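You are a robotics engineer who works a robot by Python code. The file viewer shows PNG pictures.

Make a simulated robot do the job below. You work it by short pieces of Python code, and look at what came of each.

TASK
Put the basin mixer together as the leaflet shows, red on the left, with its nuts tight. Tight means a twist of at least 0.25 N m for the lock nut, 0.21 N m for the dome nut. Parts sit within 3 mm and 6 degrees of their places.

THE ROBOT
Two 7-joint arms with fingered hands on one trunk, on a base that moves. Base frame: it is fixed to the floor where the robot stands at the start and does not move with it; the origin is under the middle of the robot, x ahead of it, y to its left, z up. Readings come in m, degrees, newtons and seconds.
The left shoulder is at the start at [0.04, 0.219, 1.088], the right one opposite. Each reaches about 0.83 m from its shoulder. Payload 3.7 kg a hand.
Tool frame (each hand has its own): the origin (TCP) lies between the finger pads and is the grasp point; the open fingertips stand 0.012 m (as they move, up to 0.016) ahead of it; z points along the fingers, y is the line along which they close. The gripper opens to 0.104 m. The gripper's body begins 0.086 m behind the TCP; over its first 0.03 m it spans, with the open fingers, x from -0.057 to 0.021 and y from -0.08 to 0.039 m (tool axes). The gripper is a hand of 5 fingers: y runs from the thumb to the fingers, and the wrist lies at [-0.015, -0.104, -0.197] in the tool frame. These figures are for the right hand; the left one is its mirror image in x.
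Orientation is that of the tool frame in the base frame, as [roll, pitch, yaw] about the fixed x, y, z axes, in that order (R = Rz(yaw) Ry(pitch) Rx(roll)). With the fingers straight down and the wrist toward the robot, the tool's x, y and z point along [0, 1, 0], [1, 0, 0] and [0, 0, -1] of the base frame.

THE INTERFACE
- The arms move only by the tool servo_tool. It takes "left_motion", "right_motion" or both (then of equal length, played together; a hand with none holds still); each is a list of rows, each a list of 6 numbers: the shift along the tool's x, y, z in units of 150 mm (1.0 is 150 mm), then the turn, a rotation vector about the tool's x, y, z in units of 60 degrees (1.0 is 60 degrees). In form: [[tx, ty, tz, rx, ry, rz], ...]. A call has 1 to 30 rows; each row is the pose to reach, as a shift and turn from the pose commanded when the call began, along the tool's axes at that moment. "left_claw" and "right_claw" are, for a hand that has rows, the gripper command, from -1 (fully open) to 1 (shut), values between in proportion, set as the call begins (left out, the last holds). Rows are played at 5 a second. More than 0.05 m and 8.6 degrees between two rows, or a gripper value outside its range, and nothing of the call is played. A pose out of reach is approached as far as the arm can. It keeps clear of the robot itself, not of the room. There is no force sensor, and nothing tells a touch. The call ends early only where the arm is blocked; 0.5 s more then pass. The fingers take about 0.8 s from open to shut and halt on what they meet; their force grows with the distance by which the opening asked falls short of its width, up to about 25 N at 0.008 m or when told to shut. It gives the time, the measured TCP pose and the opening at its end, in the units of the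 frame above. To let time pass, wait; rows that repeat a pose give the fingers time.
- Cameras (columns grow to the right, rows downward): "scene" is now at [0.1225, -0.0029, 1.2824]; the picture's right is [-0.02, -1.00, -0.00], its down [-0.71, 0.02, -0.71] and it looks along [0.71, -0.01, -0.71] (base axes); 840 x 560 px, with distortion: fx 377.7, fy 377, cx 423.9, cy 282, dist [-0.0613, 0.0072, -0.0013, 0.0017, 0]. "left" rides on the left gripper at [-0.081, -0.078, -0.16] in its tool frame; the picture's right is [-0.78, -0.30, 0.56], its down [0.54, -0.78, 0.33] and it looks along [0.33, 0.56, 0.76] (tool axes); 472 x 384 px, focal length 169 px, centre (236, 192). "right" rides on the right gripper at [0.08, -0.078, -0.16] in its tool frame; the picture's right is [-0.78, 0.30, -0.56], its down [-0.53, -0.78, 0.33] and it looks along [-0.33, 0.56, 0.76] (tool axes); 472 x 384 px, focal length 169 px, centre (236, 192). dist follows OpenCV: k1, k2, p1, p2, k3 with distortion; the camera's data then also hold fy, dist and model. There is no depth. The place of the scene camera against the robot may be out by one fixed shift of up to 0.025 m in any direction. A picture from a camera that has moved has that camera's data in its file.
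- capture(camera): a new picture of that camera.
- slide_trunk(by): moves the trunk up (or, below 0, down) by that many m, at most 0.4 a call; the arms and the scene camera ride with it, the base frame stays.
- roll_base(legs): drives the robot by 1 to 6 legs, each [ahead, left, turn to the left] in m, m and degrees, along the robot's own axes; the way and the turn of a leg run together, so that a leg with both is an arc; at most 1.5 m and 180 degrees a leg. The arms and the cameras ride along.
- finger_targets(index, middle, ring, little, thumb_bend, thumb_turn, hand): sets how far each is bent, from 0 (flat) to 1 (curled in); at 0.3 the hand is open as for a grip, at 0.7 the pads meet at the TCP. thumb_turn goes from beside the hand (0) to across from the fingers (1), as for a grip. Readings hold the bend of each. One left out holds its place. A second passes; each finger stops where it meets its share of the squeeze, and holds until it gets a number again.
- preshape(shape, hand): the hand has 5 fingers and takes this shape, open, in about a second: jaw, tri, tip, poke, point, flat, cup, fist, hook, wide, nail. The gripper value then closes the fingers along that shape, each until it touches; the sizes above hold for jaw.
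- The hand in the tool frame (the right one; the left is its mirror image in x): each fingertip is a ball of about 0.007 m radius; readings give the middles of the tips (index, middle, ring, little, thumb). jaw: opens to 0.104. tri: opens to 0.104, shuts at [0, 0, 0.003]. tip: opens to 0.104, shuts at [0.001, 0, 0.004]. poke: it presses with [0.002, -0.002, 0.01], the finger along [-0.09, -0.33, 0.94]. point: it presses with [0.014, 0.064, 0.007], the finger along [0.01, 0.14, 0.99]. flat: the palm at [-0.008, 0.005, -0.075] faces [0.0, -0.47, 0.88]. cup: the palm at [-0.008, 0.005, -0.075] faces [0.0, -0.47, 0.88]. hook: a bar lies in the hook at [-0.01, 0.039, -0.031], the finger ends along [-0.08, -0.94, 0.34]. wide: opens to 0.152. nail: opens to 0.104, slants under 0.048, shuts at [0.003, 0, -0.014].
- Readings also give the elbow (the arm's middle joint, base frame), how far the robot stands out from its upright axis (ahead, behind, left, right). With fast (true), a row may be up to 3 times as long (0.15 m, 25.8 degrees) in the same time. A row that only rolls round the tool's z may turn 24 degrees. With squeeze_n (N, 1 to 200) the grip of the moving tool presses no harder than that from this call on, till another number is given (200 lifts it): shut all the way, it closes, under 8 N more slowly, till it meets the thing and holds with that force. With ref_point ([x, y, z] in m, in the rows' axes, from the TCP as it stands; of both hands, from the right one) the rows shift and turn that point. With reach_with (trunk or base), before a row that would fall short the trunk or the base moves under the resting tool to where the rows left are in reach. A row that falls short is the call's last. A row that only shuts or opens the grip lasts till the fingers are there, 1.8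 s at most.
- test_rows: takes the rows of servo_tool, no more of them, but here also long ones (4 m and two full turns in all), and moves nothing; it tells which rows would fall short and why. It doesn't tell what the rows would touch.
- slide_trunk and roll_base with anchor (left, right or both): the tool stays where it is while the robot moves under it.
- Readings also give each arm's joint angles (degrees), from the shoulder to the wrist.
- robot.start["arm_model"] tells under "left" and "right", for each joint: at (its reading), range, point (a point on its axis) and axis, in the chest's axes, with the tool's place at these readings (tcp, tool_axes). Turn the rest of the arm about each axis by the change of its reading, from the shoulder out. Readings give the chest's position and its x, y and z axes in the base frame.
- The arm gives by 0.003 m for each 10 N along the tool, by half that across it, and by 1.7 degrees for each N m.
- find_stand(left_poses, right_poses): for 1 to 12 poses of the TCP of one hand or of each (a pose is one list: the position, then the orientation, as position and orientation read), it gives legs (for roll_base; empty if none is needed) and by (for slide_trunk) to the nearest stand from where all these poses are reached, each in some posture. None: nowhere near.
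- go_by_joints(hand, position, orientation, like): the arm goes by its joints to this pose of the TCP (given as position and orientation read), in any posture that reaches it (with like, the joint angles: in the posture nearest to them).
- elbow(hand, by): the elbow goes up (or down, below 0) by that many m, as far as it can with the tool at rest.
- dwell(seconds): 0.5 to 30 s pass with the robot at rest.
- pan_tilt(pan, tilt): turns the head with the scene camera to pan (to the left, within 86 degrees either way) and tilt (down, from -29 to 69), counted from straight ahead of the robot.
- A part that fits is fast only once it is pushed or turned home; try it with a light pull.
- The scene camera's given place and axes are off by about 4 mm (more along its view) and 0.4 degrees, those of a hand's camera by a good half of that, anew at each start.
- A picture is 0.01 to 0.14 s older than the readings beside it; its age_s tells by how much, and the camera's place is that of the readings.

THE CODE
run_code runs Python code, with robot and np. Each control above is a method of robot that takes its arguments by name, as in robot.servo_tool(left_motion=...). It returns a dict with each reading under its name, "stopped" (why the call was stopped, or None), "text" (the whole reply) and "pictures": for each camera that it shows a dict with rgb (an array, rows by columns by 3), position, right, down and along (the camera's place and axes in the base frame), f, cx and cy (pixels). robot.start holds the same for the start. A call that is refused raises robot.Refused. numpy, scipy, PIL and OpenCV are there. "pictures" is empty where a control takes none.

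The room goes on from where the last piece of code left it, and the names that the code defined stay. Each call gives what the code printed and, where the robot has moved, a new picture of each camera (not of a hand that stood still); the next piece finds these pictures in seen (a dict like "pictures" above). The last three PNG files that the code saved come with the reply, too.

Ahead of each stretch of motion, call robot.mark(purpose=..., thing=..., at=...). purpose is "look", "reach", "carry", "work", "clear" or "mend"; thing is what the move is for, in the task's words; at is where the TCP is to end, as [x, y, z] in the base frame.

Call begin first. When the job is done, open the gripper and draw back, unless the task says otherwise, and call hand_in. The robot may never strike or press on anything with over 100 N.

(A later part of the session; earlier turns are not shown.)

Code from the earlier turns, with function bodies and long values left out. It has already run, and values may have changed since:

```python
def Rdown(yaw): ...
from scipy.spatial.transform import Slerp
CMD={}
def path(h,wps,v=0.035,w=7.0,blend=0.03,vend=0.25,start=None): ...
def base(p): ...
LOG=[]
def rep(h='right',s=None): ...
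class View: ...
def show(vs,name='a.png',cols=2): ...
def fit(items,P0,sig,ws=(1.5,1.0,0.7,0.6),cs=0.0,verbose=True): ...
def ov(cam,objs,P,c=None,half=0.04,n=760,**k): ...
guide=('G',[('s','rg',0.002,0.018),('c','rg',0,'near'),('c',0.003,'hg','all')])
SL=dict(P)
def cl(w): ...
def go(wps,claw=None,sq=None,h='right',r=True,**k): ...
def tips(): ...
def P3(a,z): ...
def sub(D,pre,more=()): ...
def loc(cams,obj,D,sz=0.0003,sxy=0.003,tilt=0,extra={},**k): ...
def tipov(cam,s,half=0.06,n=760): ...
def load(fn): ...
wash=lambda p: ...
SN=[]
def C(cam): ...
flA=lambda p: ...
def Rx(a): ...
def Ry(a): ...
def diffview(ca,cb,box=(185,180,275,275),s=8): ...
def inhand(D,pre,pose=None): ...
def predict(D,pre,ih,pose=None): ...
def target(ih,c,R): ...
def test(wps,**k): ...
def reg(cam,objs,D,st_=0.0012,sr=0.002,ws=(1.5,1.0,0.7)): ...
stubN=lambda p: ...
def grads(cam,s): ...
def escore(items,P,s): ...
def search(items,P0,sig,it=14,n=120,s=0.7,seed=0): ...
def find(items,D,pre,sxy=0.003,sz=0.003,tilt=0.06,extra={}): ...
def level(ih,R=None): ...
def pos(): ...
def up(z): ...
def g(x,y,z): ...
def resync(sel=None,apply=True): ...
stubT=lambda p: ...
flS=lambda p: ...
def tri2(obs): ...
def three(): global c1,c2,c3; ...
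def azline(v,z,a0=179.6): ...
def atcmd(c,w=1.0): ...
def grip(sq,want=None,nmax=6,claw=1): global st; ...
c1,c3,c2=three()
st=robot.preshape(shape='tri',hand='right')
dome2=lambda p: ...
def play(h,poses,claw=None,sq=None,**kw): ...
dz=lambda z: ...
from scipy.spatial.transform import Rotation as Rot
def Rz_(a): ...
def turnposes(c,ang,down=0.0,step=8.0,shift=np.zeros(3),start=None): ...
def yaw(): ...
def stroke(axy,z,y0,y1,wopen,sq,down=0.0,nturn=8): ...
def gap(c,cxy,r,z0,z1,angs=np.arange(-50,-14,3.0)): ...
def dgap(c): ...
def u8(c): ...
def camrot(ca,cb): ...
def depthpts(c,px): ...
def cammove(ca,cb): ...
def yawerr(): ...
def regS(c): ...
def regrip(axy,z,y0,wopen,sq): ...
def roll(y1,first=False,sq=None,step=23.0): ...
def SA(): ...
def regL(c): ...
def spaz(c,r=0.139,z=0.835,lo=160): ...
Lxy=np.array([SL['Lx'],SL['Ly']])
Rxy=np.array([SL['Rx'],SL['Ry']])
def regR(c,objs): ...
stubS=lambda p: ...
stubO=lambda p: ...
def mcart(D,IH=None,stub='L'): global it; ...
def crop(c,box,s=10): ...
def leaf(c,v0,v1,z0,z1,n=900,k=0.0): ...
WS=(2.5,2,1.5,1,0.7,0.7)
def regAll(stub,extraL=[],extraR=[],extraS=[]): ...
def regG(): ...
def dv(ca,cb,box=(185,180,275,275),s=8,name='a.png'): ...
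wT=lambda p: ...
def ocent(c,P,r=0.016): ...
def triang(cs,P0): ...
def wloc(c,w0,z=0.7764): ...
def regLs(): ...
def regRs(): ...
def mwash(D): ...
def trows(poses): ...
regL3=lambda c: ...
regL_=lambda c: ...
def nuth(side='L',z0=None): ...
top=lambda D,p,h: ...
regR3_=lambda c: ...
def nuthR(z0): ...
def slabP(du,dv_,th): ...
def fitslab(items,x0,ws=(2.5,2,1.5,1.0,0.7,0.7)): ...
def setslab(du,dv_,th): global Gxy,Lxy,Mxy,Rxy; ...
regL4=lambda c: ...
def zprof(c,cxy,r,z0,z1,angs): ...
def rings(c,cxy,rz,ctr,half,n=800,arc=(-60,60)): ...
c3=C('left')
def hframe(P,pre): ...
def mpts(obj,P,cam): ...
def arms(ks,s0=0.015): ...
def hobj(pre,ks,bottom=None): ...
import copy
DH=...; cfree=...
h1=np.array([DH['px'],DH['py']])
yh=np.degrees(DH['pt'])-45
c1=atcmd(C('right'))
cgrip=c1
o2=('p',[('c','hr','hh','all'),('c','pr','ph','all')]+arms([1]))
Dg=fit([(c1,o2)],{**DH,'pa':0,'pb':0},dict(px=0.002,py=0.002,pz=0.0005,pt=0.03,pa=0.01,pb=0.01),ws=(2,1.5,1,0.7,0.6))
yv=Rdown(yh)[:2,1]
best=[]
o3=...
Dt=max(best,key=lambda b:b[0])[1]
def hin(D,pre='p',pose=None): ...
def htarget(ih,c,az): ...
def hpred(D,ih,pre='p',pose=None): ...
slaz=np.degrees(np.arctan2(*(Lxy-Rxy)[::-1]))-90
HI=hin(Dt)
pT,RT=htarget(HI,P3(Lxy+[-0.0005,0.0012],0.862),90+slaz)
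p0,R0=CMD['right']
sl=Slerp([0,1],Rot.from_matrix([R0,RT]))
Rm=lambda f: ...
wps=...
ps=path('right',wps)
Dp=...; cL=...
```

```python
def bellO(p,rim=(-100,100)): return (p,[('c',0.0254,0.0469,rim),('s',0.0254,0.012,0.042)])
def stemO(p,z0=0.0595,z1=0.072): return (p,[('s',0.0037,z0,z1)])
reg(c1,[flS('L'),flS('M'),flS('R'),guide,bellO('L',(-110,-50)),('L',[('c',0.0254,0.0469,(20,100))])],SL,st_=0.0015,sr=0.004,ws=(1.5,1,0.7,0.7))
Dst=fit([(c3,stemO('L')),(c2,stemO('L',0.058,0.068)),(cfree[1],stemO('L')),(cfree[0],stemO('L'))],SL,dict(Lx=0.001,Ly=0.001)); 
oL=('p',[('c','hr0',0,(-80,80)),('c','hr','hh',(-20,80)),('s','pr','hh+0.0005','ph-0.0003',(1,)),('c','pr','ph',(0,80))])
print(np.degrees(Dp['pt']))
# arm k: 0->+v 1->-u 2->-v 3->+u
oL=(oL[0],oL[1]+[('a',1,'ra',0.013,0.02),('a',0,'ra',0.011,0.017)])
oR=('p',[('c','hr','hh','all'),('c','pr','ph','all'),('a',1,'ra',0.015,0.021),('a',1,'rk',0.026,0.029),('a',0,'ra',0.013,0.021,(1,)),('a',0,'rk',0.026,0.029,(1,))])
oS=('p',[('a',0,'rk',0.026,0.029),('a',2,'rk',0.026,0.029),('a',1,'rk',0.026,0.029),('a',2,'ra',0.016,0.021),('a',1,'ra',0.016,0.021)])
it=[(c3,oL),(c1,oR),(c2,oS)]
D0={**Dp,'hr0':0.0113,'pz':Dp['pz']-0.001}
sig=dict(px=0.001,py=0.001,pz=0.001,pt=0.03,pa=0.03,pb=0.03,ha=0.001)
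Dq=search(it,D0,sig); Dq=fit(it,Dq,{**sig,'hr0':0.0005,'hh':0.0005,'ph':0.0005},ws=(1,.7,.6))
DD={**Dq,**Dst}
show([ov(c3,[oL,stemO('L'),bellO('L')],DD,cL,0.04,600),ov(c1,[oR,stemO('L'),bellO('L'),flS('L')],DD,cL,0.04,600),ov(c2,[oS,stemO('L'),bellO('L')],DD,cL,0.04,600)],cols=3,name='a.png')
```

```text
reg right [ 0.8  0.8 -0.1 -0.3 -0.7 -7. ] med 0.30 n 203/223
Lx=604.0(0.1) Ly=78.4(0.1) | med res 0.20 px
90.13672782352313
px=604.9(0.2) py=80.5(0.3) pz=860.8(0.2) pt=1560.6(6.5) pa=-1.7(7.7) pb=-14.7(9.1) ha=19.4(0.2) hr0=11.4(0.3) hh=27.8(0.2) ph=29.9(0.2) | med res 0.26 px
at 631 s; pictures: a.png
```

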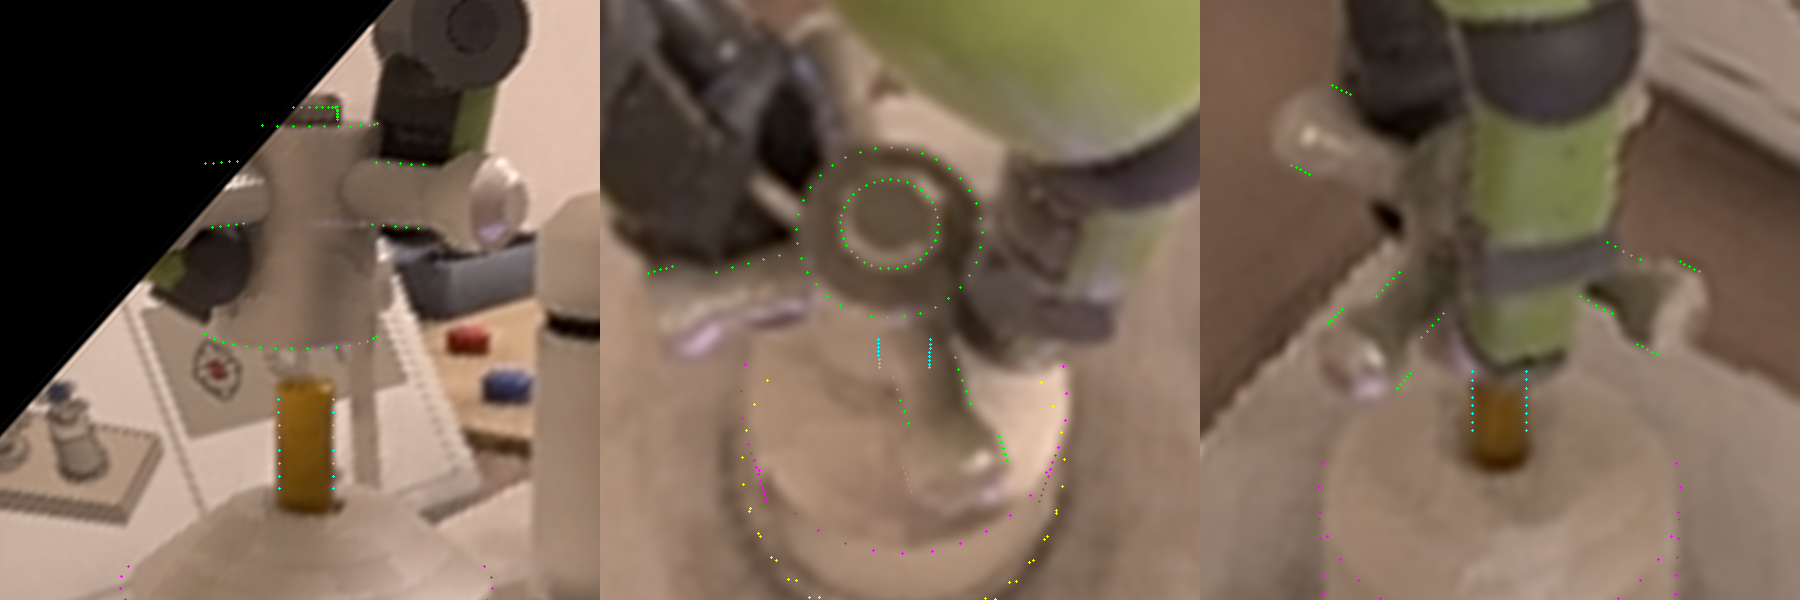

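```python
HI=hin(Dq)
pT,RT=htarget(HI,np.array([Dst['Lx'],Dst['Ly']+0.0001,Dq['pz']-0.0045]),90+slaz)
print(pT-pos())
robot.mark(purpose='carry',thing='left cross handle',at=base(pT))
go([(pT,RT,0.003)])
def regs3():
    three(); regR(c1,[flS('L'),flS('M'),flS('R'),guide]); regL4(c3); reg(c2,[flS('L'),flS('R'),flS('M')],SL,ws=WS)
regs3()
Dp=hpred(Dq,HI); it=[(c3,oL),(c1,oR),(c2,oS)]
sig=dict(px=0.001,py=0.001,pz=0.001,pt=0.02,pa=0.01,pb=0.01)
Dq2=fit(it,Dp,sig,ws=(1.5,1,.7,.6))
Dst2=fit([(c3,stemO('L')),(c2,stemO('L',0.058,0.064))],{**SL,'Lx':Dst['Lx'],'Ly':Dst['Ly']},dict(Lx=0.0005,Ly=0.0005))
DD={**Dq2,**Dst2}; cL=P3(Lxy,0.86)
show([ov(c3,[oL,stemO('L')],DD,cL,0.03,700),ov(c2,[oS,stemO('L')],DD,cL,0.04,700)],name='a.png')
```

```text
[-0.0009 -0.0017 -0.0045]
right t 631.9 at [0.6078 0.0827 0.8767] err mm [2.8 2.3 0.6] rot [-0.13 -0.35 -0.14] w 0.0157 elb [ 0.548 -0.272  1.086] q [90, -12, -89, 75, -104, 71, -134]
reg right [ 0.6  0.4  0.4  1.1 -1.1 -4.1] med 0.27 n 164/191
reg left [-0.7 -1.5 -0.1 -0.3 -0.1 -1.7] med 0.20 n 118/126
reg scene [-0.5 -0.  -0.3  0.2  1.  -0.5] med 0.20 n 105/123
px=604.5(0.2) py=78.7(0.2) pz=857.4(0.1) pt=1579.4(5.3) pa=0.9(6.1) pb=8.6(6.0) | med res 0.23 px
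Lx=604.2(0.1) Ly=78.5(0.1) | med res 0.27 px
at 632 s; pictures: scene, right, a.png
```

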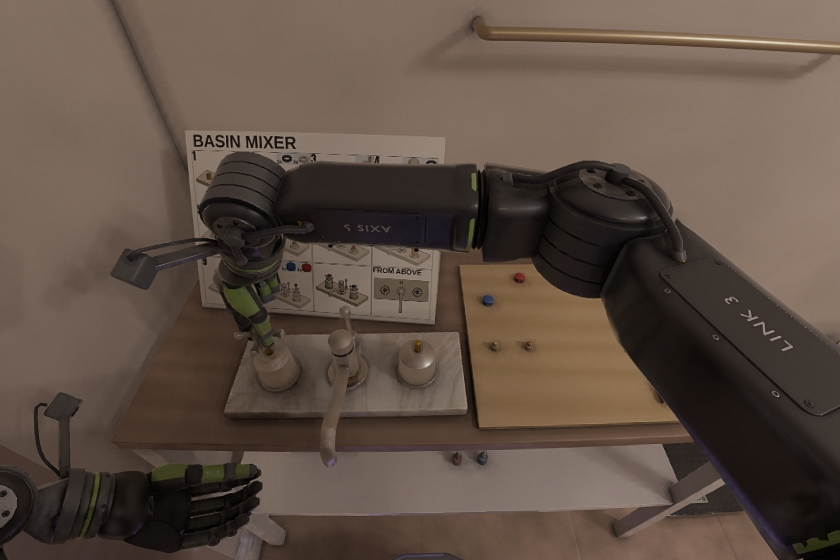

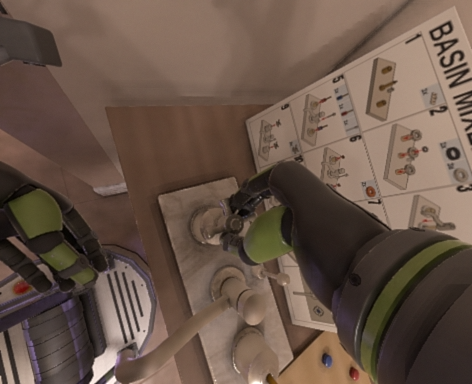

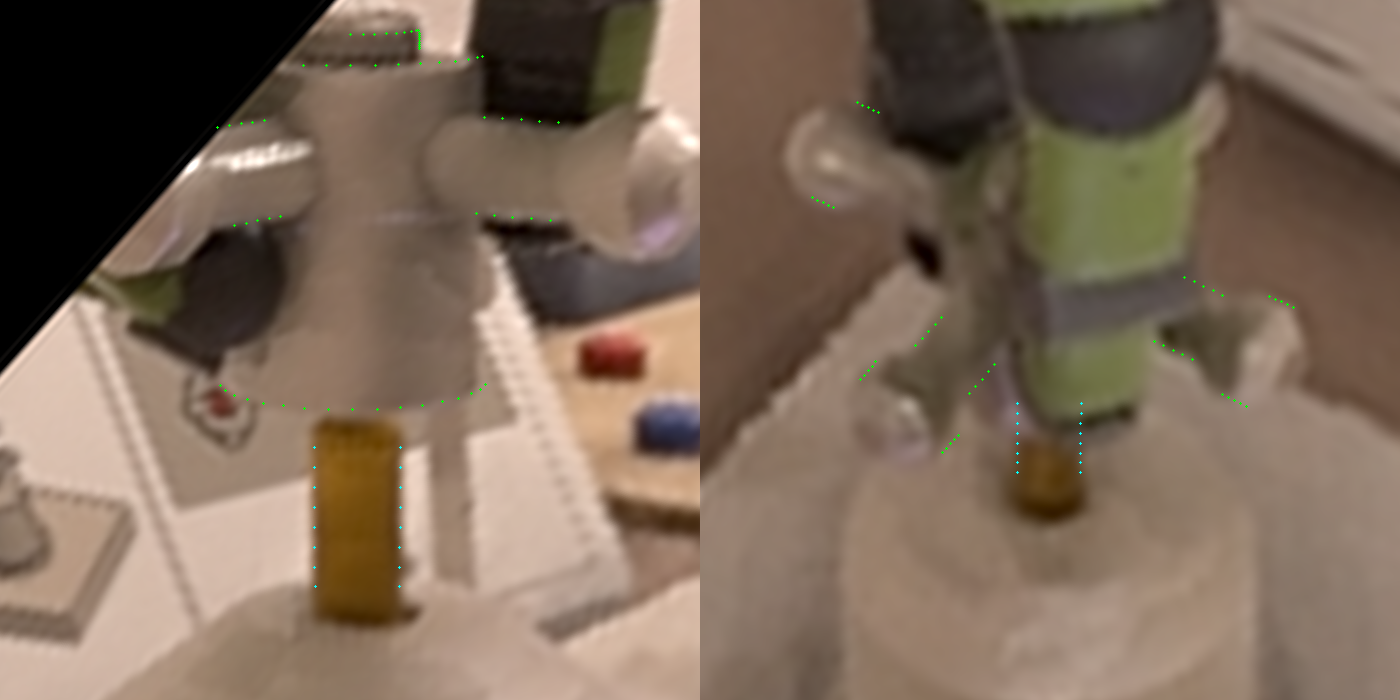

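```python
HI=hin(Dq2); cprev=c1
pT=pos()+np.array([-0.0003,-0.0002,-0.008])
robot.mark(purpose='carry',thing='left cross handle',at=base(pT))
go([(pT,None,0.002)]); print(tips()[[0,1,4]])
regs3()
Dp=hpred(Dq2,HI); it=[(c3,oL),(c1,oR),(c2,oS)]
sig=dict(px=0.001,py=0.001,pz=0.002,pt=0.02,pa=0.02,pb=0.02)
Dq3=fit(it,Dp,sig,ws=(2.5,1.5,1,.7,.6))
show([ov(c3,[oL],Dq3,cL,0.03,700),ov(c1,[oR],Dq3,cL,0.04,700)],name='a.png')
```

```text
right t 633.4 at [0.6064 0.0813 0.8675] err mm [ 1.6  1.1 -0.6] rot [-0.13 -0.35 -0.14] w 0.0157 elb [ 0.548 -0.275  1.081] q [89, -11, -90, 75, -105, 70, -133]
[[ 0.0081  0.0113  0.0043]
 [-0.0091  0.0122  0.0033]
 [ 0.0009 -0.0191  0.0023]]
reg right [ 0.2 -0.5 -0.2  1.2 -0.7 -4.8] med 0.30 n 171/191
reg left [-0.6 -1.9 -0.2 -0.3 -0.2 -1.7] med 0.20 n 118/126
reg scene [-0.4  0.  -0.4 -0.1  0.9 -0.2] med 0.22 n 109/123
px=604.0(0.2) py=77.7(0.2) pz=848.9(0.1) pt=1590.1(5.7) pa=-3.9(6.8) pb=6.3(7.5) | med res 0.20 px
at 633 s; pictures: scene, right, a.png
```

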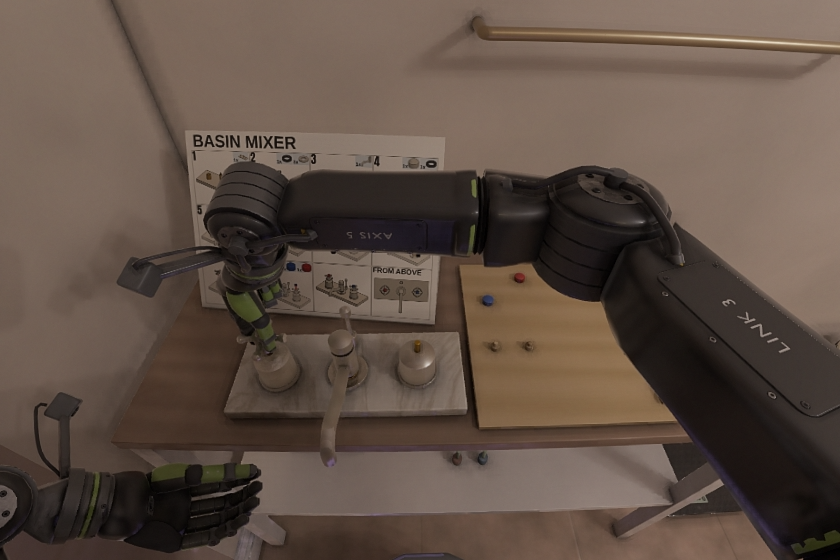

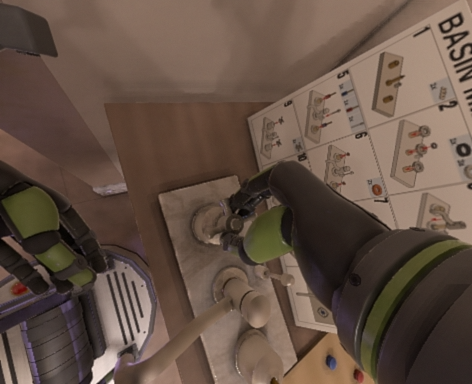

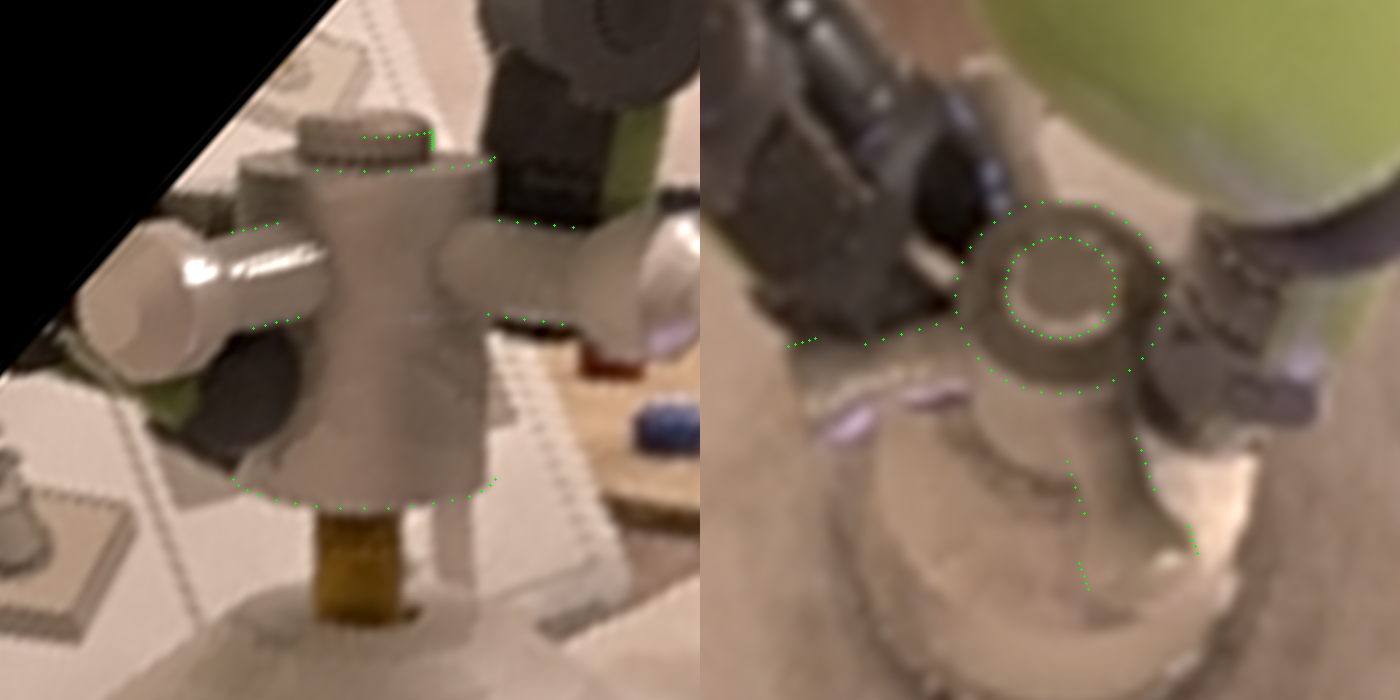

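```python
HI=hin(Dq3)
pT,RT=htarget(HI,np.array([Dq3['px']+0.0002,Dq3['py']+0.0004,0.8345]),90.3+slaz)
RT=Rz_(-0.7)@CMD['right'][1]; pT=np.array([Dq3['px']+0.0002,Dq3['py']+0.0004,0.8345])-RT@HI[0]
print(pT-pos())
robot.mark(purpose='carry',thing='left cross handle',at=base(pT))
go([(pT,RT,0.003)]); print(tips()[[0,1,4]])
regs3()
Dp={**hpred(Dq3,HI),'pz':0.8385}
oL=('p',[('c','hr0',0,(-50,80)),('s','hr',0.002,0.012,(1,)),('s','hr',0.0245,0.027),('c','hr','hh',(-80,80)),('s','pr','hh+0.0005','ph-0.0003'),('a',1,'ra',0.013,0.02),('a',0,'ra',0.011,0.017)])
it=[(c3,oL),(c1,oR),(c2,oS)]
Dq4=search(it,Dp,dict(pz=0.003,px=0.0005,py=0.0005,pt=0.02)); Dq4=fit(it,Dq4,sig,ws=(1,.7,.6))
cL=P3(Lxy,0.85)
show([ov(c3,[oL],Dq4,cL,0.03,700),ov(c1,[oR],Dq4,cL,0.04,700)],name='a.png')
```

```text
[ 0.0002  0.0004 -0.0144]
right t 634.9 at [0.6056 0.0831 0.8556] err mm [0.7 2.5 2. ] rot [-0.14 -0.35  0.06] w 0.0167 elb [ 0.548 -0.271  1.076] q [88, -12, -91, 75, -106, 70, -133]
[[ 0.0076  0.0101  0.0026]
 [-0.0088  0.0122  0.0034]
 [-0.0011 -0.02    0.0024]]
reg right [ 0.4  0.5  1.4  0.2 -0.8 -2. ] med 0.22 n 167/187
reg left [-0.5 -1.7 -0.3 -0.3 -0.3 -2.1] med 0.21 n 112/126
reg scene [-1.5 -0.4  0.6  0.7  1.3 -1.9] med 0.30 n 105/123
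px=604.3(0.2) py=78.5(0.2) pz=838.4(0.1) pt=1607.2(5.3) pa=13.8(6.6) pb=-3.4(8.0) | med res 0.20 px
at 635 s; pictures: scene, right, a.png
```

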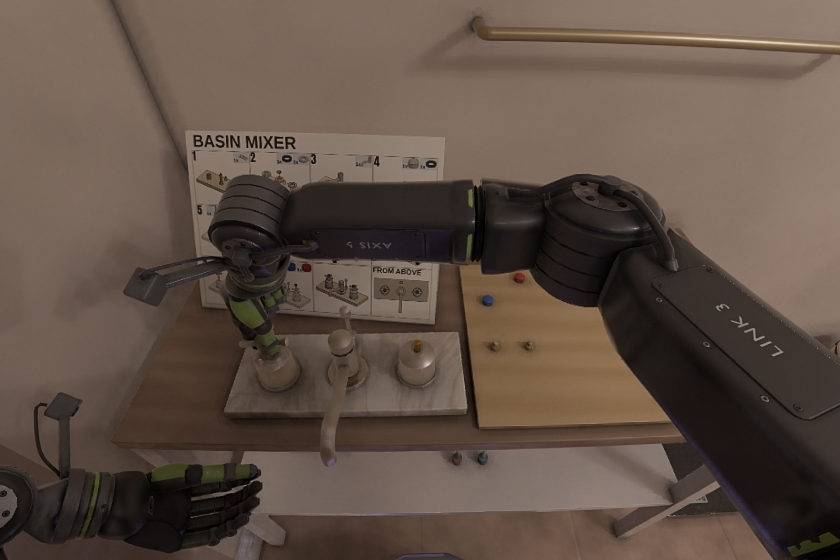

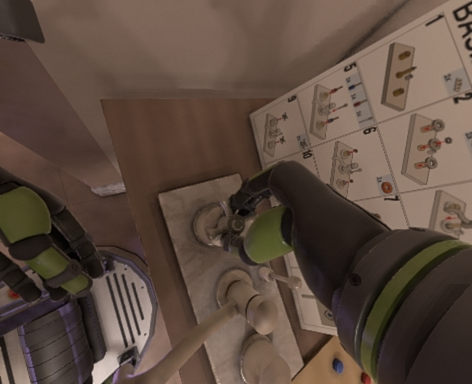

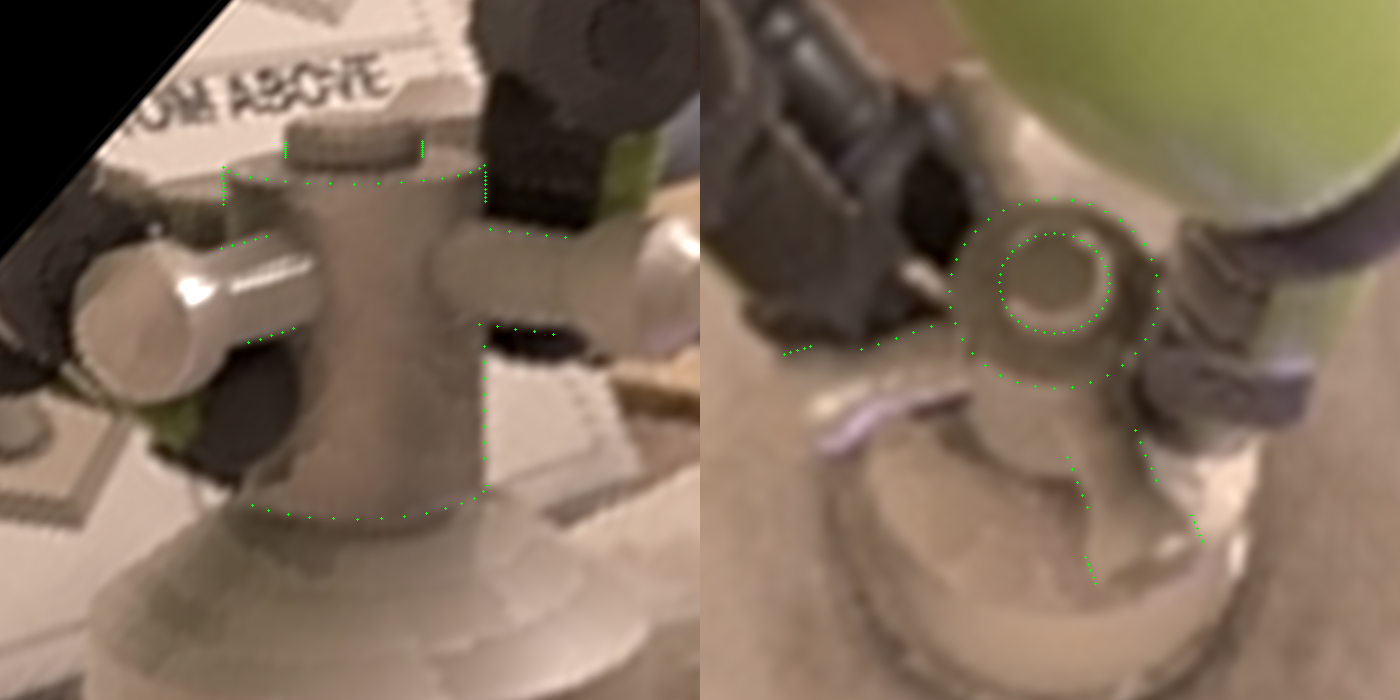

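```python
c_=np.array([Dq4['px'],Dq4['py'],0.85])+np.array([-0.0005,0.0012,0])
robot.mark(purpose='work',thing='left cross handle',at=base(pos()))
play('right',turnposes(c_,-1.8,down=0.002,step=1)); rep()
c3=C('left'); regL4(c3); Dq5=fit([(c3,oL)],Dq4,dict(px=0.0003,py=0.0003,pz=0.001,pt=0.02),ws=(1,.7,.6))
robot.mark(purpose='clear',thing='left cross handle',at=base(pos()+dz(0.004)))
go([(pos()+dz(0.004),None,0.003)],claw=cl(0.060)); print(tips()[[0,1,4]])
regs3()
oR2=hobj('p',[0,1]); it=[(c3,oL),(c1,oR2),(c2,oS)]
Dq6=search(it,Dq5,dict(pz=0.002,px=0.0005,py=0.0005,pt=0.05)); Dq6=fit(it,Dq6,sig,ws=(1,.7,.6)); print(np.degrees(Dq6['pt'])-90-slaz)
show([ov(c3,[oL],Dq6,cL,0.04,700),ov(c1,[hobj('p',[0,1,2,3])],Dq6,cL,0.05,700)],name='a.png')
```

```text
right t 635.7 at [0.6056 0.0842 0.8531] err mm [0.6 3.6 1.5] rot [ 0.15 -0.22  0.25] w 0.0167 elb [ 0.548 -0.268  1.075] q [88, -12, -91, 75, -107, 70, -131]
reg left [-0.5 -1.7 -0.2 -0.4 -0.3 -1.5] med 0.29 n 112/126
px=604.4(0.2) py=78.5(0.2) pz=838.7(0.1) pt=1639.9(17.5) | med res 0.37 px
right t 638.5 at [0.605  0.0804 0.8565] err mm [ 0.  -0.1  0.9] rot [-0.13 -0.06 -0.33] w 0.0593 elb [ 0.547 -0.272  1.076] q [88, -11, -91, 76, -107, 70, -130]
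[[ 0.0086  0.037   0.0038]
 [-0.009   0.0367  0.0026]
 [ 0.0003 -0.0378  0.0036]]
reg right [ 0.8  1.   0.6  0.6 -0.8 -0.7] med 0.39 n 150/189
reg left [-1.4 -0.5  0.7 -1.4  0.1 -1.3] med 0.30 n 106/126
reg scene [-0.6  0.  -0.3  0.2  1.  -0.6] med 0.21 n 105/123
px=605.2(0.2) py=78.5(0.2) pz=838.9(0.1) pt=1539.5(5.4) pa=-5.5(6.5) pb=1.1(7.9) | med res 0.21 px
-1.9285805934715796
at 638 s; pictures: scene, right, a.png
```

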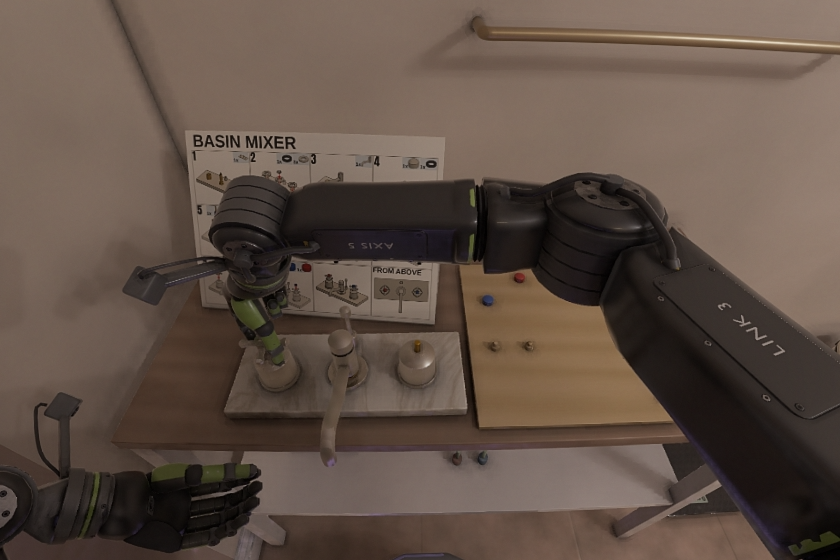

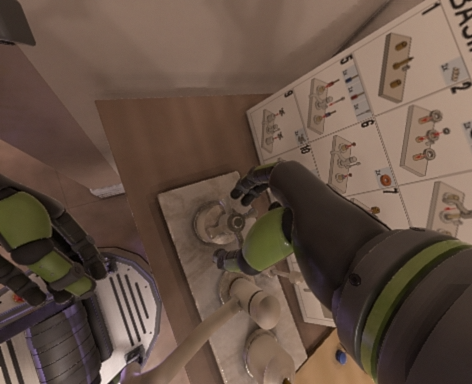

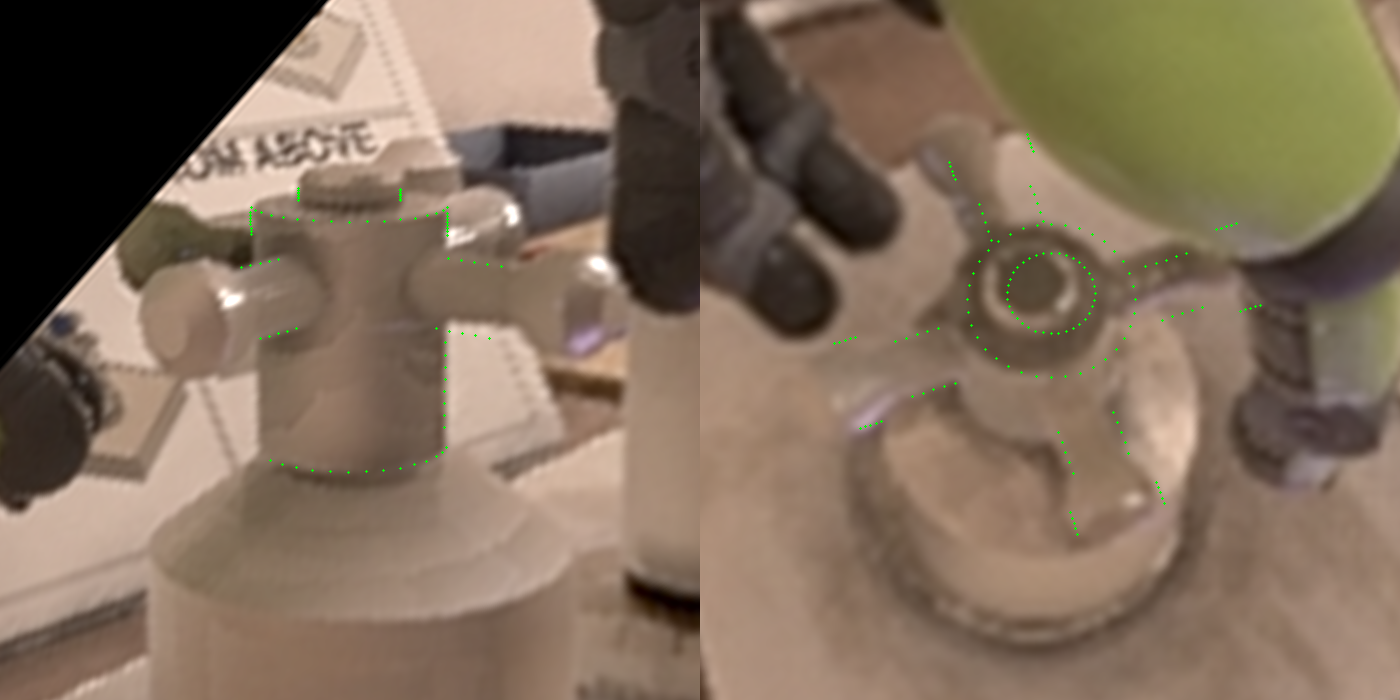

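```python
oR3=('p',[('c','hr','hh','all'),('c','pr','ph','all')]+arms([0,1,3])+[('a',2,'ra',0.014,0.021)])
D1=search([(c1,oR3)],{**Dq6,'pa':0,'pb':0,'py':Dq6['py']+0.002},dict(px=0.001,py=0.0015,pt=0.05)); D1=fit([(c1,oR3)],D1,dict(px=0.001,py=0.001,pt=0.03),ws=(1,.7,.6)); print('right cam',np.degrees(D1['pt'])-90-slaz)
show([ov(c1,[oR3],D1,P3(Lxy,0.858),0.045,700,top=True),ov(c2,[oS],D1,P3(Lxy,0.858),0.045,700,top=True)],name='a.png')
cc=copy.copy(c1); atcmd(cc); reg(cc,[flS('L'),flS('M'),flS('R'),guide],SL,st_=0.003,sr=0.005,ws=(3,2.5,2,1.5,1,.7,.7))
D2=search([(cc,oR3)],{**Dq6,'pa':0,'pb':0},dict(px=0.001,py=0.0015,pt=0.05)); D2=fit([(cc,oR3)],D2,dict(px=0.001,py=0.001,pt=0.03),ws=(1,.7,.6)); print('right cam',np.degrees(D2['pt'])-90-slaz)
```

```text
px=606.4(0.1) py=81.0(0.1) pt=1609.6(3.4) | med res 0.22 px
right cam 2.0862717831839603
reg right [-3.3  1.4  6.3  3.  -1.   0.8] med 0.35 n 150/191
px=604.7(0.1) py=81.3(0.1) pt=1613.6(3.8) | med res 0.19 px
right cam 2.3139382548355627
at 638 s; pictures: a.png
```

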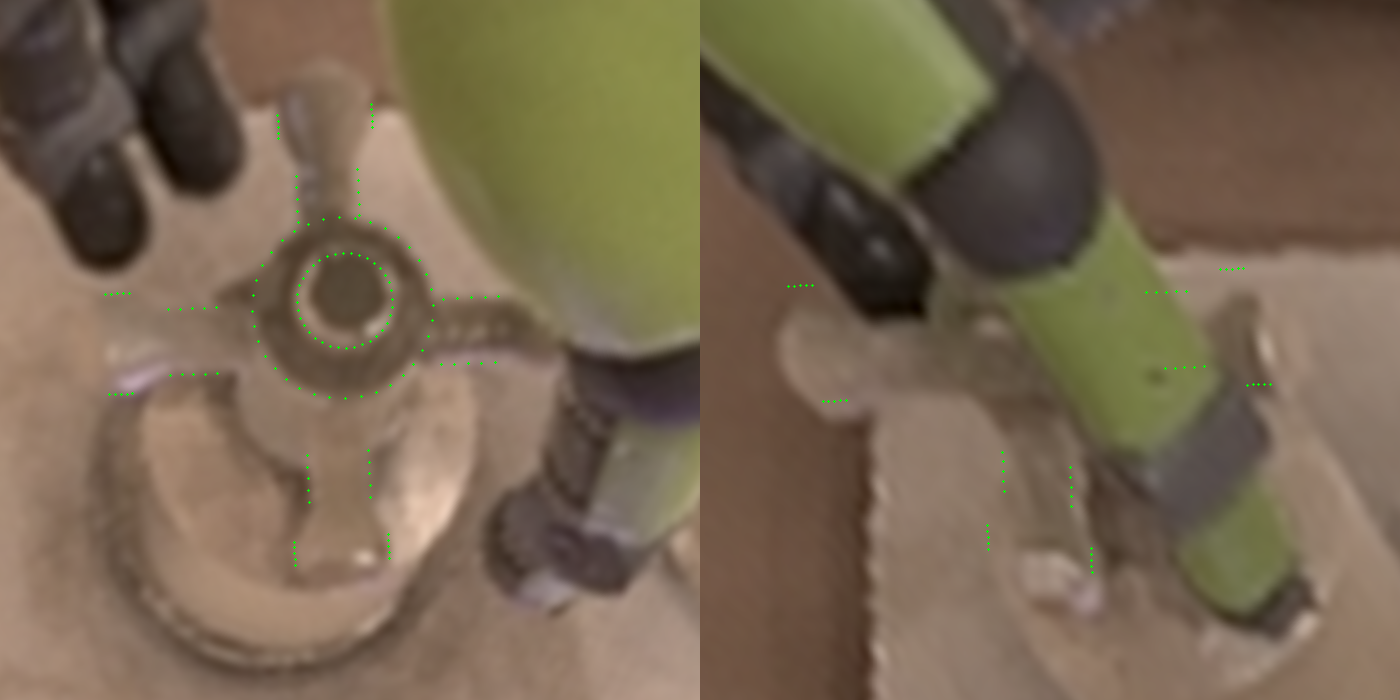

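```python
h2=np.array([DH['qx'],DH['qy']]); yh=np.degrees(DH['qt'])-45
pT=P3(h2+0.0025*Rdown(yh)[:2,1],0.826)
p0,R0=CMD['right']; sl=Slerp([0,1],Rot.from_matrix([R0,Rdown(yh)])); Rm=lambda f:sl(f).as_matrix()
wps=[(p0+dz(0.038),None,0.02),(P3((0.612,0.04),0.912),Rm(0.08)),(P3((0.66,-0.17),0.905),Rm(0.5),0.045),(P3(pT[:2]+[-0.008,0.025],0.858),Rdown(yh),0.045),(pT,Rdown(yh),0.02)]
if test(wps):
    robot.mark(purpose='reach',thing='right cross handle',at=base(pT))
    go(wps)
    three(); atcmd(c1)
    D2={**DH,'px':DH['qx'],'py':DH['qy'],'pt':DH['qt'],'pa':0,'pb':0}
    o1=hobj('p',[0,1,3])
    D2=search([(c1,o1)],D2,dict(px=0.002,py=0.002,pt=0.02)); D2=fit([(c1,o1)],D2,dict(px=0.002,py=0.002,pt=0.02),ws=(1,0.7,0.6)); print(np.degrees(D2['pt']))
    regL4(c3); reg(c2,[flS('L'),flS('R'),flS('M')],SL,ws=WS); cfree=(c3,c2)
    oS2=('p',[('c','hr','hh','all')]+arms([0,1,2,3]))
    D3=fit([(c2,oS2),(c3,oL)],{**Dq6,'pa':0,'pb':0,'pt':np.radians(92.2),'px':0.6043,'py':0.0785},dict(px=0.001,py=0.001,pz=0.001,pt=0.03),ws=(1,.7,.6)); print('left handle',np.degrees(D3['pt'])-90-slaz)
    show([ov(c1,[o1],D2,P3(h2,0.785),0.05,600),ov(c2,[oS2],D3,P3(Lxy,0.858),0.05,600,top=True),ov(c3,[oL],D3,P3(Lxy,0.845),0.04,600)],cols=3)
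```

```text
21 every row is in reach
right t 643.5 at [ 0.7847 -0.5577  0.8278] err mm [-0.6 -0.6  1.8] rot [ 0.02 -0.14 -0.09] w 0.0594 elb [ 0.422 -0.613  1.078] q [88, 59, -98, 84, -126, 66, -106]
px=784.5(0.1) py=-554.8(0.1) pt=140.8(4.2) | med res 0.20 px
8.066315723774709
reg left [-0.2 -2.6 -0.2 -0.1 -0.2 -2.8] med 0.29 n 114/126
reg scene [-0.2 -0.3  1.3  0.4 -0.5 -0.3] med 0.40 n 114/123
px=604.8(0.1) py=78.8(0.1) pz=839.0(0.1) pt=1644.1(5.1) | med res 0.22 px
left handle 4.061088774186146
at 644 s; pictures: scene, right, a.png
```

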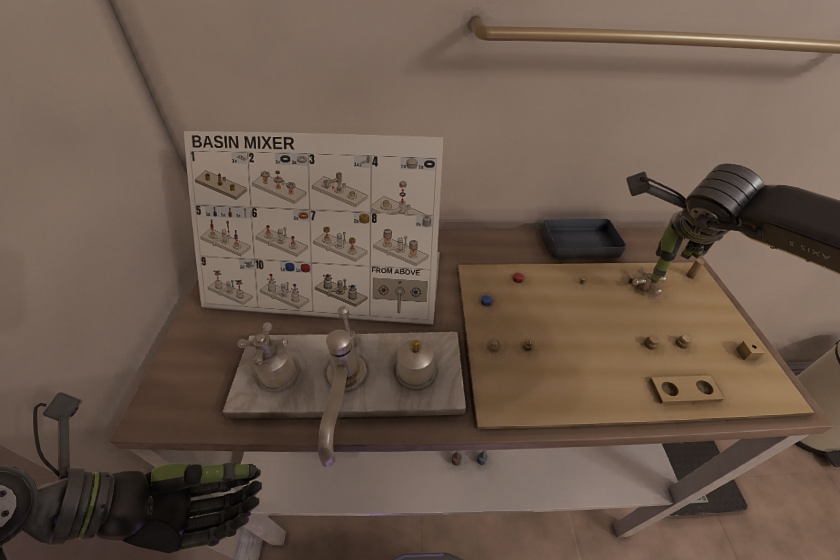

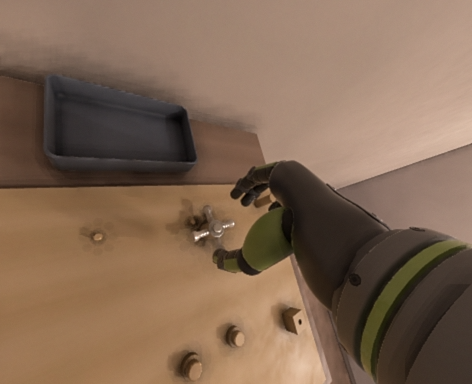

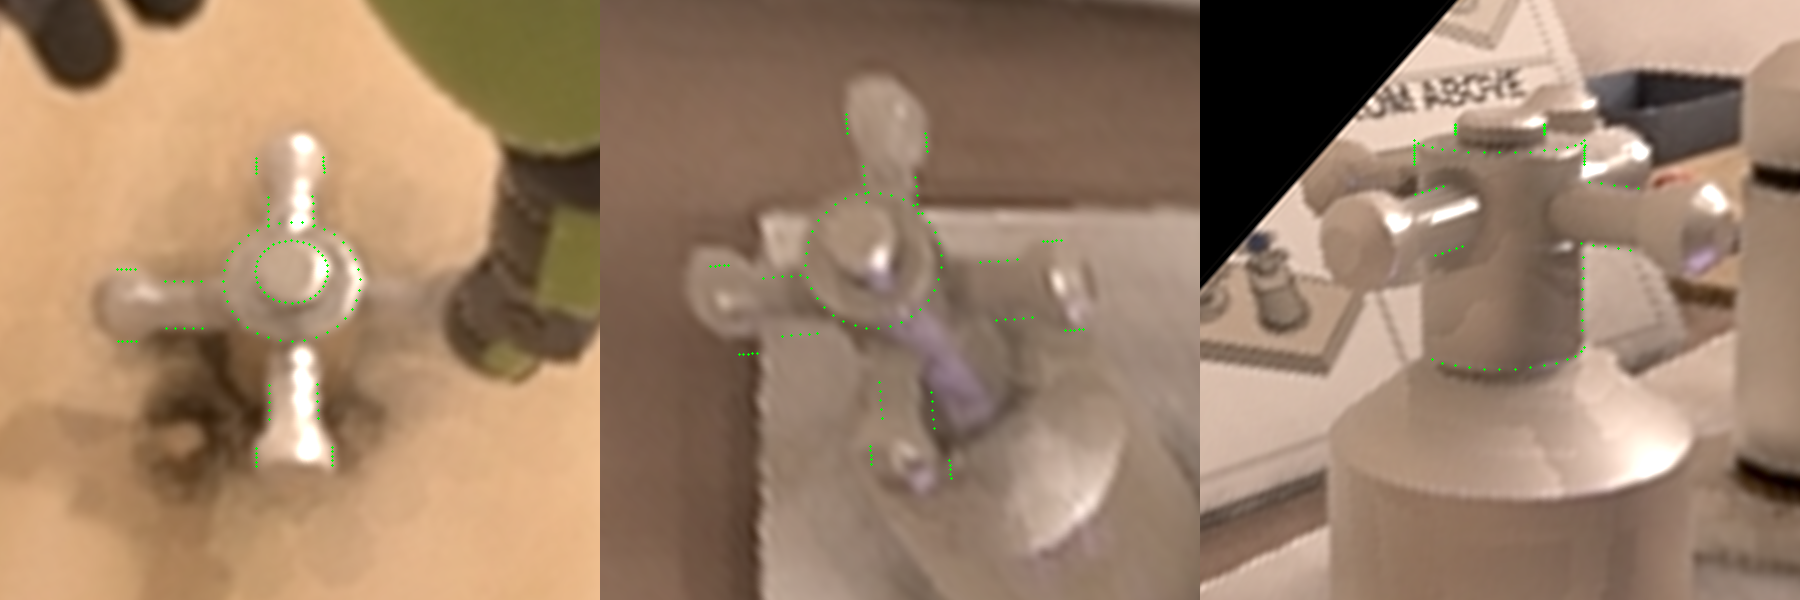

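```python
h2=np.array([D2['px'],D2['py']]); yh=np.degrees(D2['pt'])-45
pT=P3(h2+0.0025*Rdown(yh)[:2,1],0.7883)
robot.mark(purpose='reach',thing='right cross handle',at=base(pT))
go([(pT+dz(0.018),Rdown(yh),0.02),(pT,None,0.012)])
grip(12,want=0.042); assert st['right_grip_width']>0.01
three(); atcmd(c1); cgrip=c1
best=[]
for f in (0.0,0.5,1.0):
    yv=Rdown(yh)[:2,1]; xv=Rdown(yh)[:2,0]; a=f*(-0.23*yv+0.09*xv)
    D0={**D2,'hr0':0.0113,'pa':a[0],'pb':a[1],'px':D2['px']-a[0]*0.019,'py':D2['py']-a[1]*0.019,'pz':0.7655+0.004*f}
    D1=search([(c1,o3)],D0,dict(px=0.0015,py=0.0015,pz=0.001,pt=0.04,pa=0.06,pb=0.06))
    D1=fit([(c1,o3)],D1,dict(px=0.002,py=0.002,pz=0.001,pt=0.03,pa=0.05,pb=0.05),ws=(1,0.7,0.6)); best.append((escore([(c1,o3)],D1,0.7),D1))
print([b[0] for b in best]); Dt2=max(best,key=lambda b:b[0])[1]; print(inhand(Dt2,'p'))
oA=hobj('p',[0,1,2,3],(-80,80))
show([ov(c1,[oA],Dt2,P3(h2,0.785),0.04,600),ov(c2,[oA],Dt2,P3(h2,0.785),0.04,600),View(c1,P3(h2,0.785),0.04,600)],cols=3)
```

```text
right t 644.8 at [ 0.7855 -0.5567  0.7927] err mm [-1.  -0.4  4.4] rot [ 0.02 -0.14 -0.17] w 0.0594 elb [ 0.431 -0.615  1.064] q [84, 57, -99, 82, -129, 62, -103]
right t 646.9 at [ 0.7856 -0.5568  0.7929] err mm [-0.9 -0.5  4.6] rot [ 0.02 -0.14 -0.17] w 0.0255 elb [ 0.431 -0.615  1.064] q [84, 57, -99, 82, -129, 62, -103]
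 w 0.0239 w 0.023
[[ 0.008   0.014   0.0035]
 [-0.0085  0.0181  0.0036]
 [ 0.     -0.0207  0.0028]]
px=782.4(0.3) py=-553.6(0.6) pz=765.6(0.8) pt=115.5(7.5) pa=-2.2(11.2) pb=-13.5(14.6) | med res 0.21 px
px=782.4(0.3) py=-553.2(0.6) pz=766.7(0.8) pt=120.5(7.3) pa=0.5(11.0) pb=-0.1(14.2) | med res 0.18 px
px=786.1(0.6) py=-556.8(0.8) pz=769.1(0.8) pt=153.9(9.6) pa=-136.5(20.9) pb=132.7(19.3) | med res 0.22 px
[np.float64(227.78393743687616), np.float64(227.42158253015006), np.float64(203.9576033238708)]
(array([-0.0003, -0.0049,  0.0227]), array([-0.0122,  0.0064, -0.9999]))
at 648 s; pictures: scene, right, a.png
```

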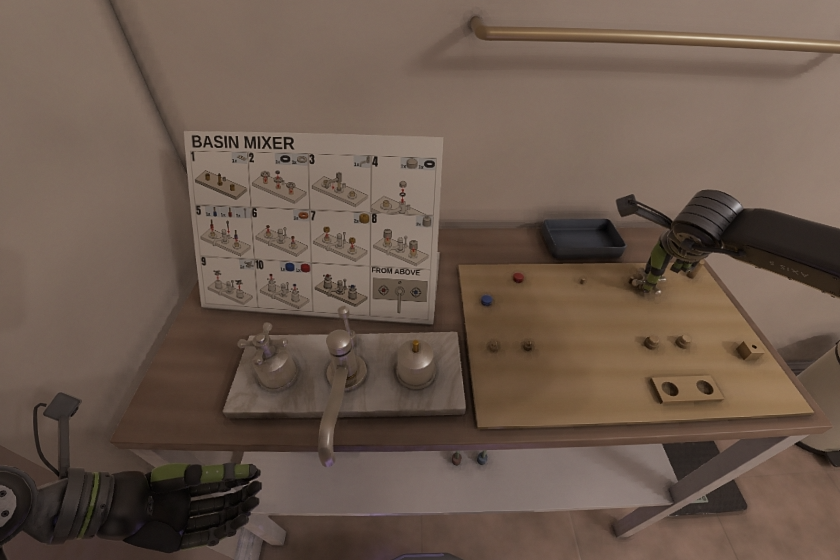

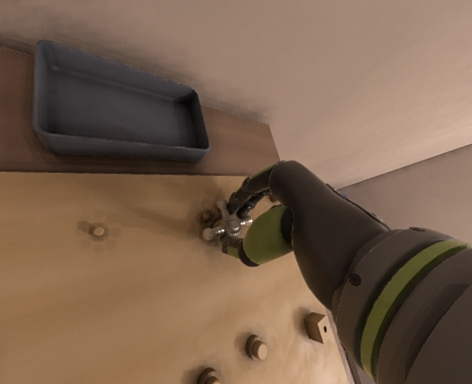

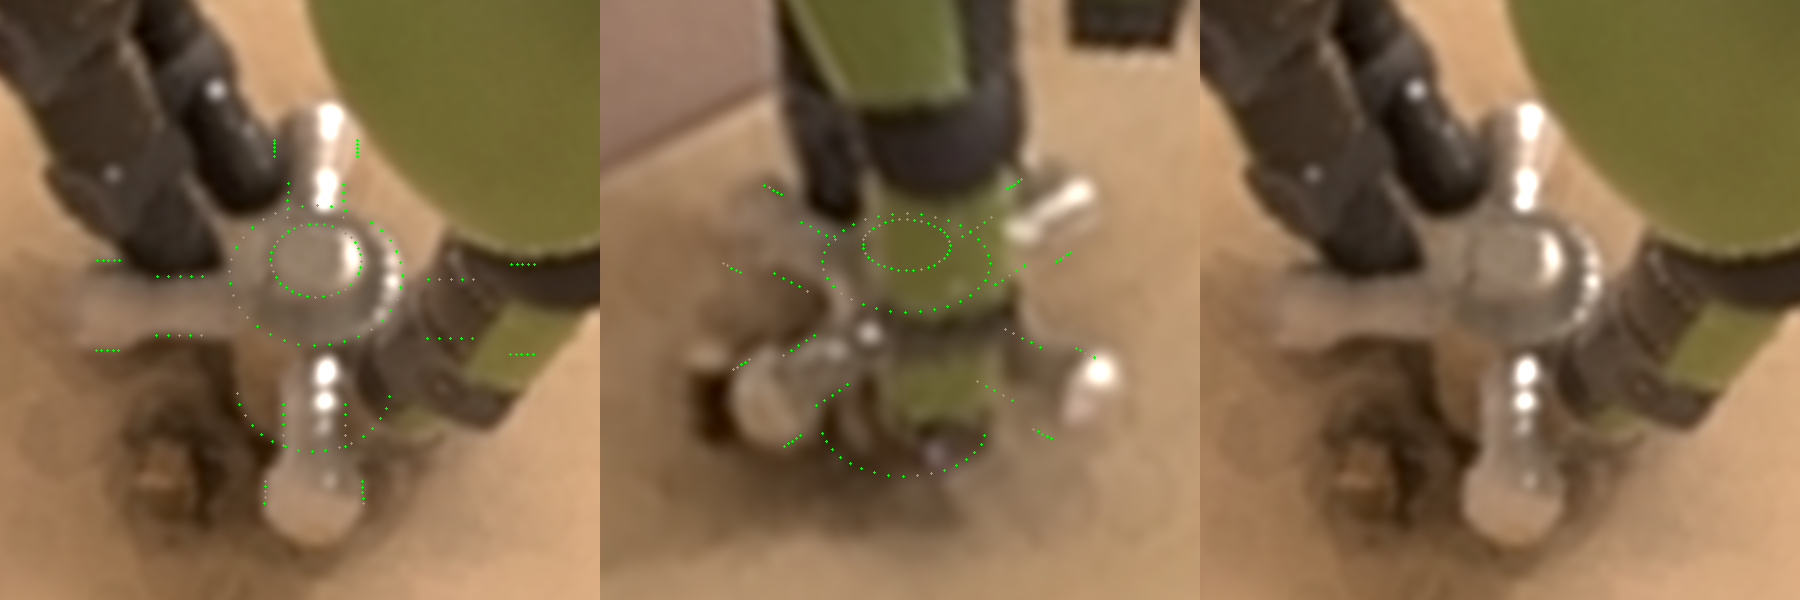

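```python
ch=P3((0.78,-0.59),0.81)
show([View(c2,ch,0.1,700),View(cfree[1],ch,0.1,700)],name='a.png')
show([View(c3,ch,0.12,700),View(SN[344],P3((0.79,-0.62),0.7655),0.12,700,top=True)],name='b.png')
print(st['text'].split('right_position')[1]); print(tips())
print([ (np.round((L_[2][0]-L_[1][0])*1e3,1)) for L_ in LOG[-4:]])
```

```text
: [0.9057, -0.3266, 0.7926]
right_orientation: [179.9, -0.1, 68.4]
right_grip_width: 0.023
right_shape: tri
right_bend: [0.65, 0.62, 1.0, 1.0, 0.59, 1.0]
right_fingertips: [[0.008, 0.014, 0.0035], [-0.0085, 0.0181, 0.0036], [-0.0243, -0.0067, -0.0644], [-0.036, -0.0068, -0.0688], [0.0, -0.0207, 0.0028]]
right_joint angles: [83.8, 57.1, -99.2, 82.5, -128.9, 62.1, -102.9]
right_elbow: [0.5792, -0.4772, 1.0636]
trunk travel left (down, up): [-0.326, 0.146]
robot x, y, heading: [0.2267, -0.0777, 15.6]
stands out: [0.63, 0.388, 0.433, 0.542]
chest position: [0.2315, -0.0771, 1.0859]
chest axes: [[0.9635, 0.2676, -0.0003], [-0.2676, 0.9635, 0.0006], [0.0005, -0.0005, 1.0]]
head pan, tilt: [-1.2, 45.0]
[[ 0.008   0.014   0.0035]
 [-0.0085  0.0181  0.0036]
 [-0.0243 -0.0067 -0.0644]
 [-0.036  -0.0068 -0.0688]
 [ 0.     -0.0207  0.0028]]
[array([ 0. , -0.1,  0.9]), array([-0.6, -0.6,  1.8]), array([-1. , -0.4,  4.4]), array([-0.9, -0.5,  4.6])]
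at 648 s; pictures: a.png, b.png
```

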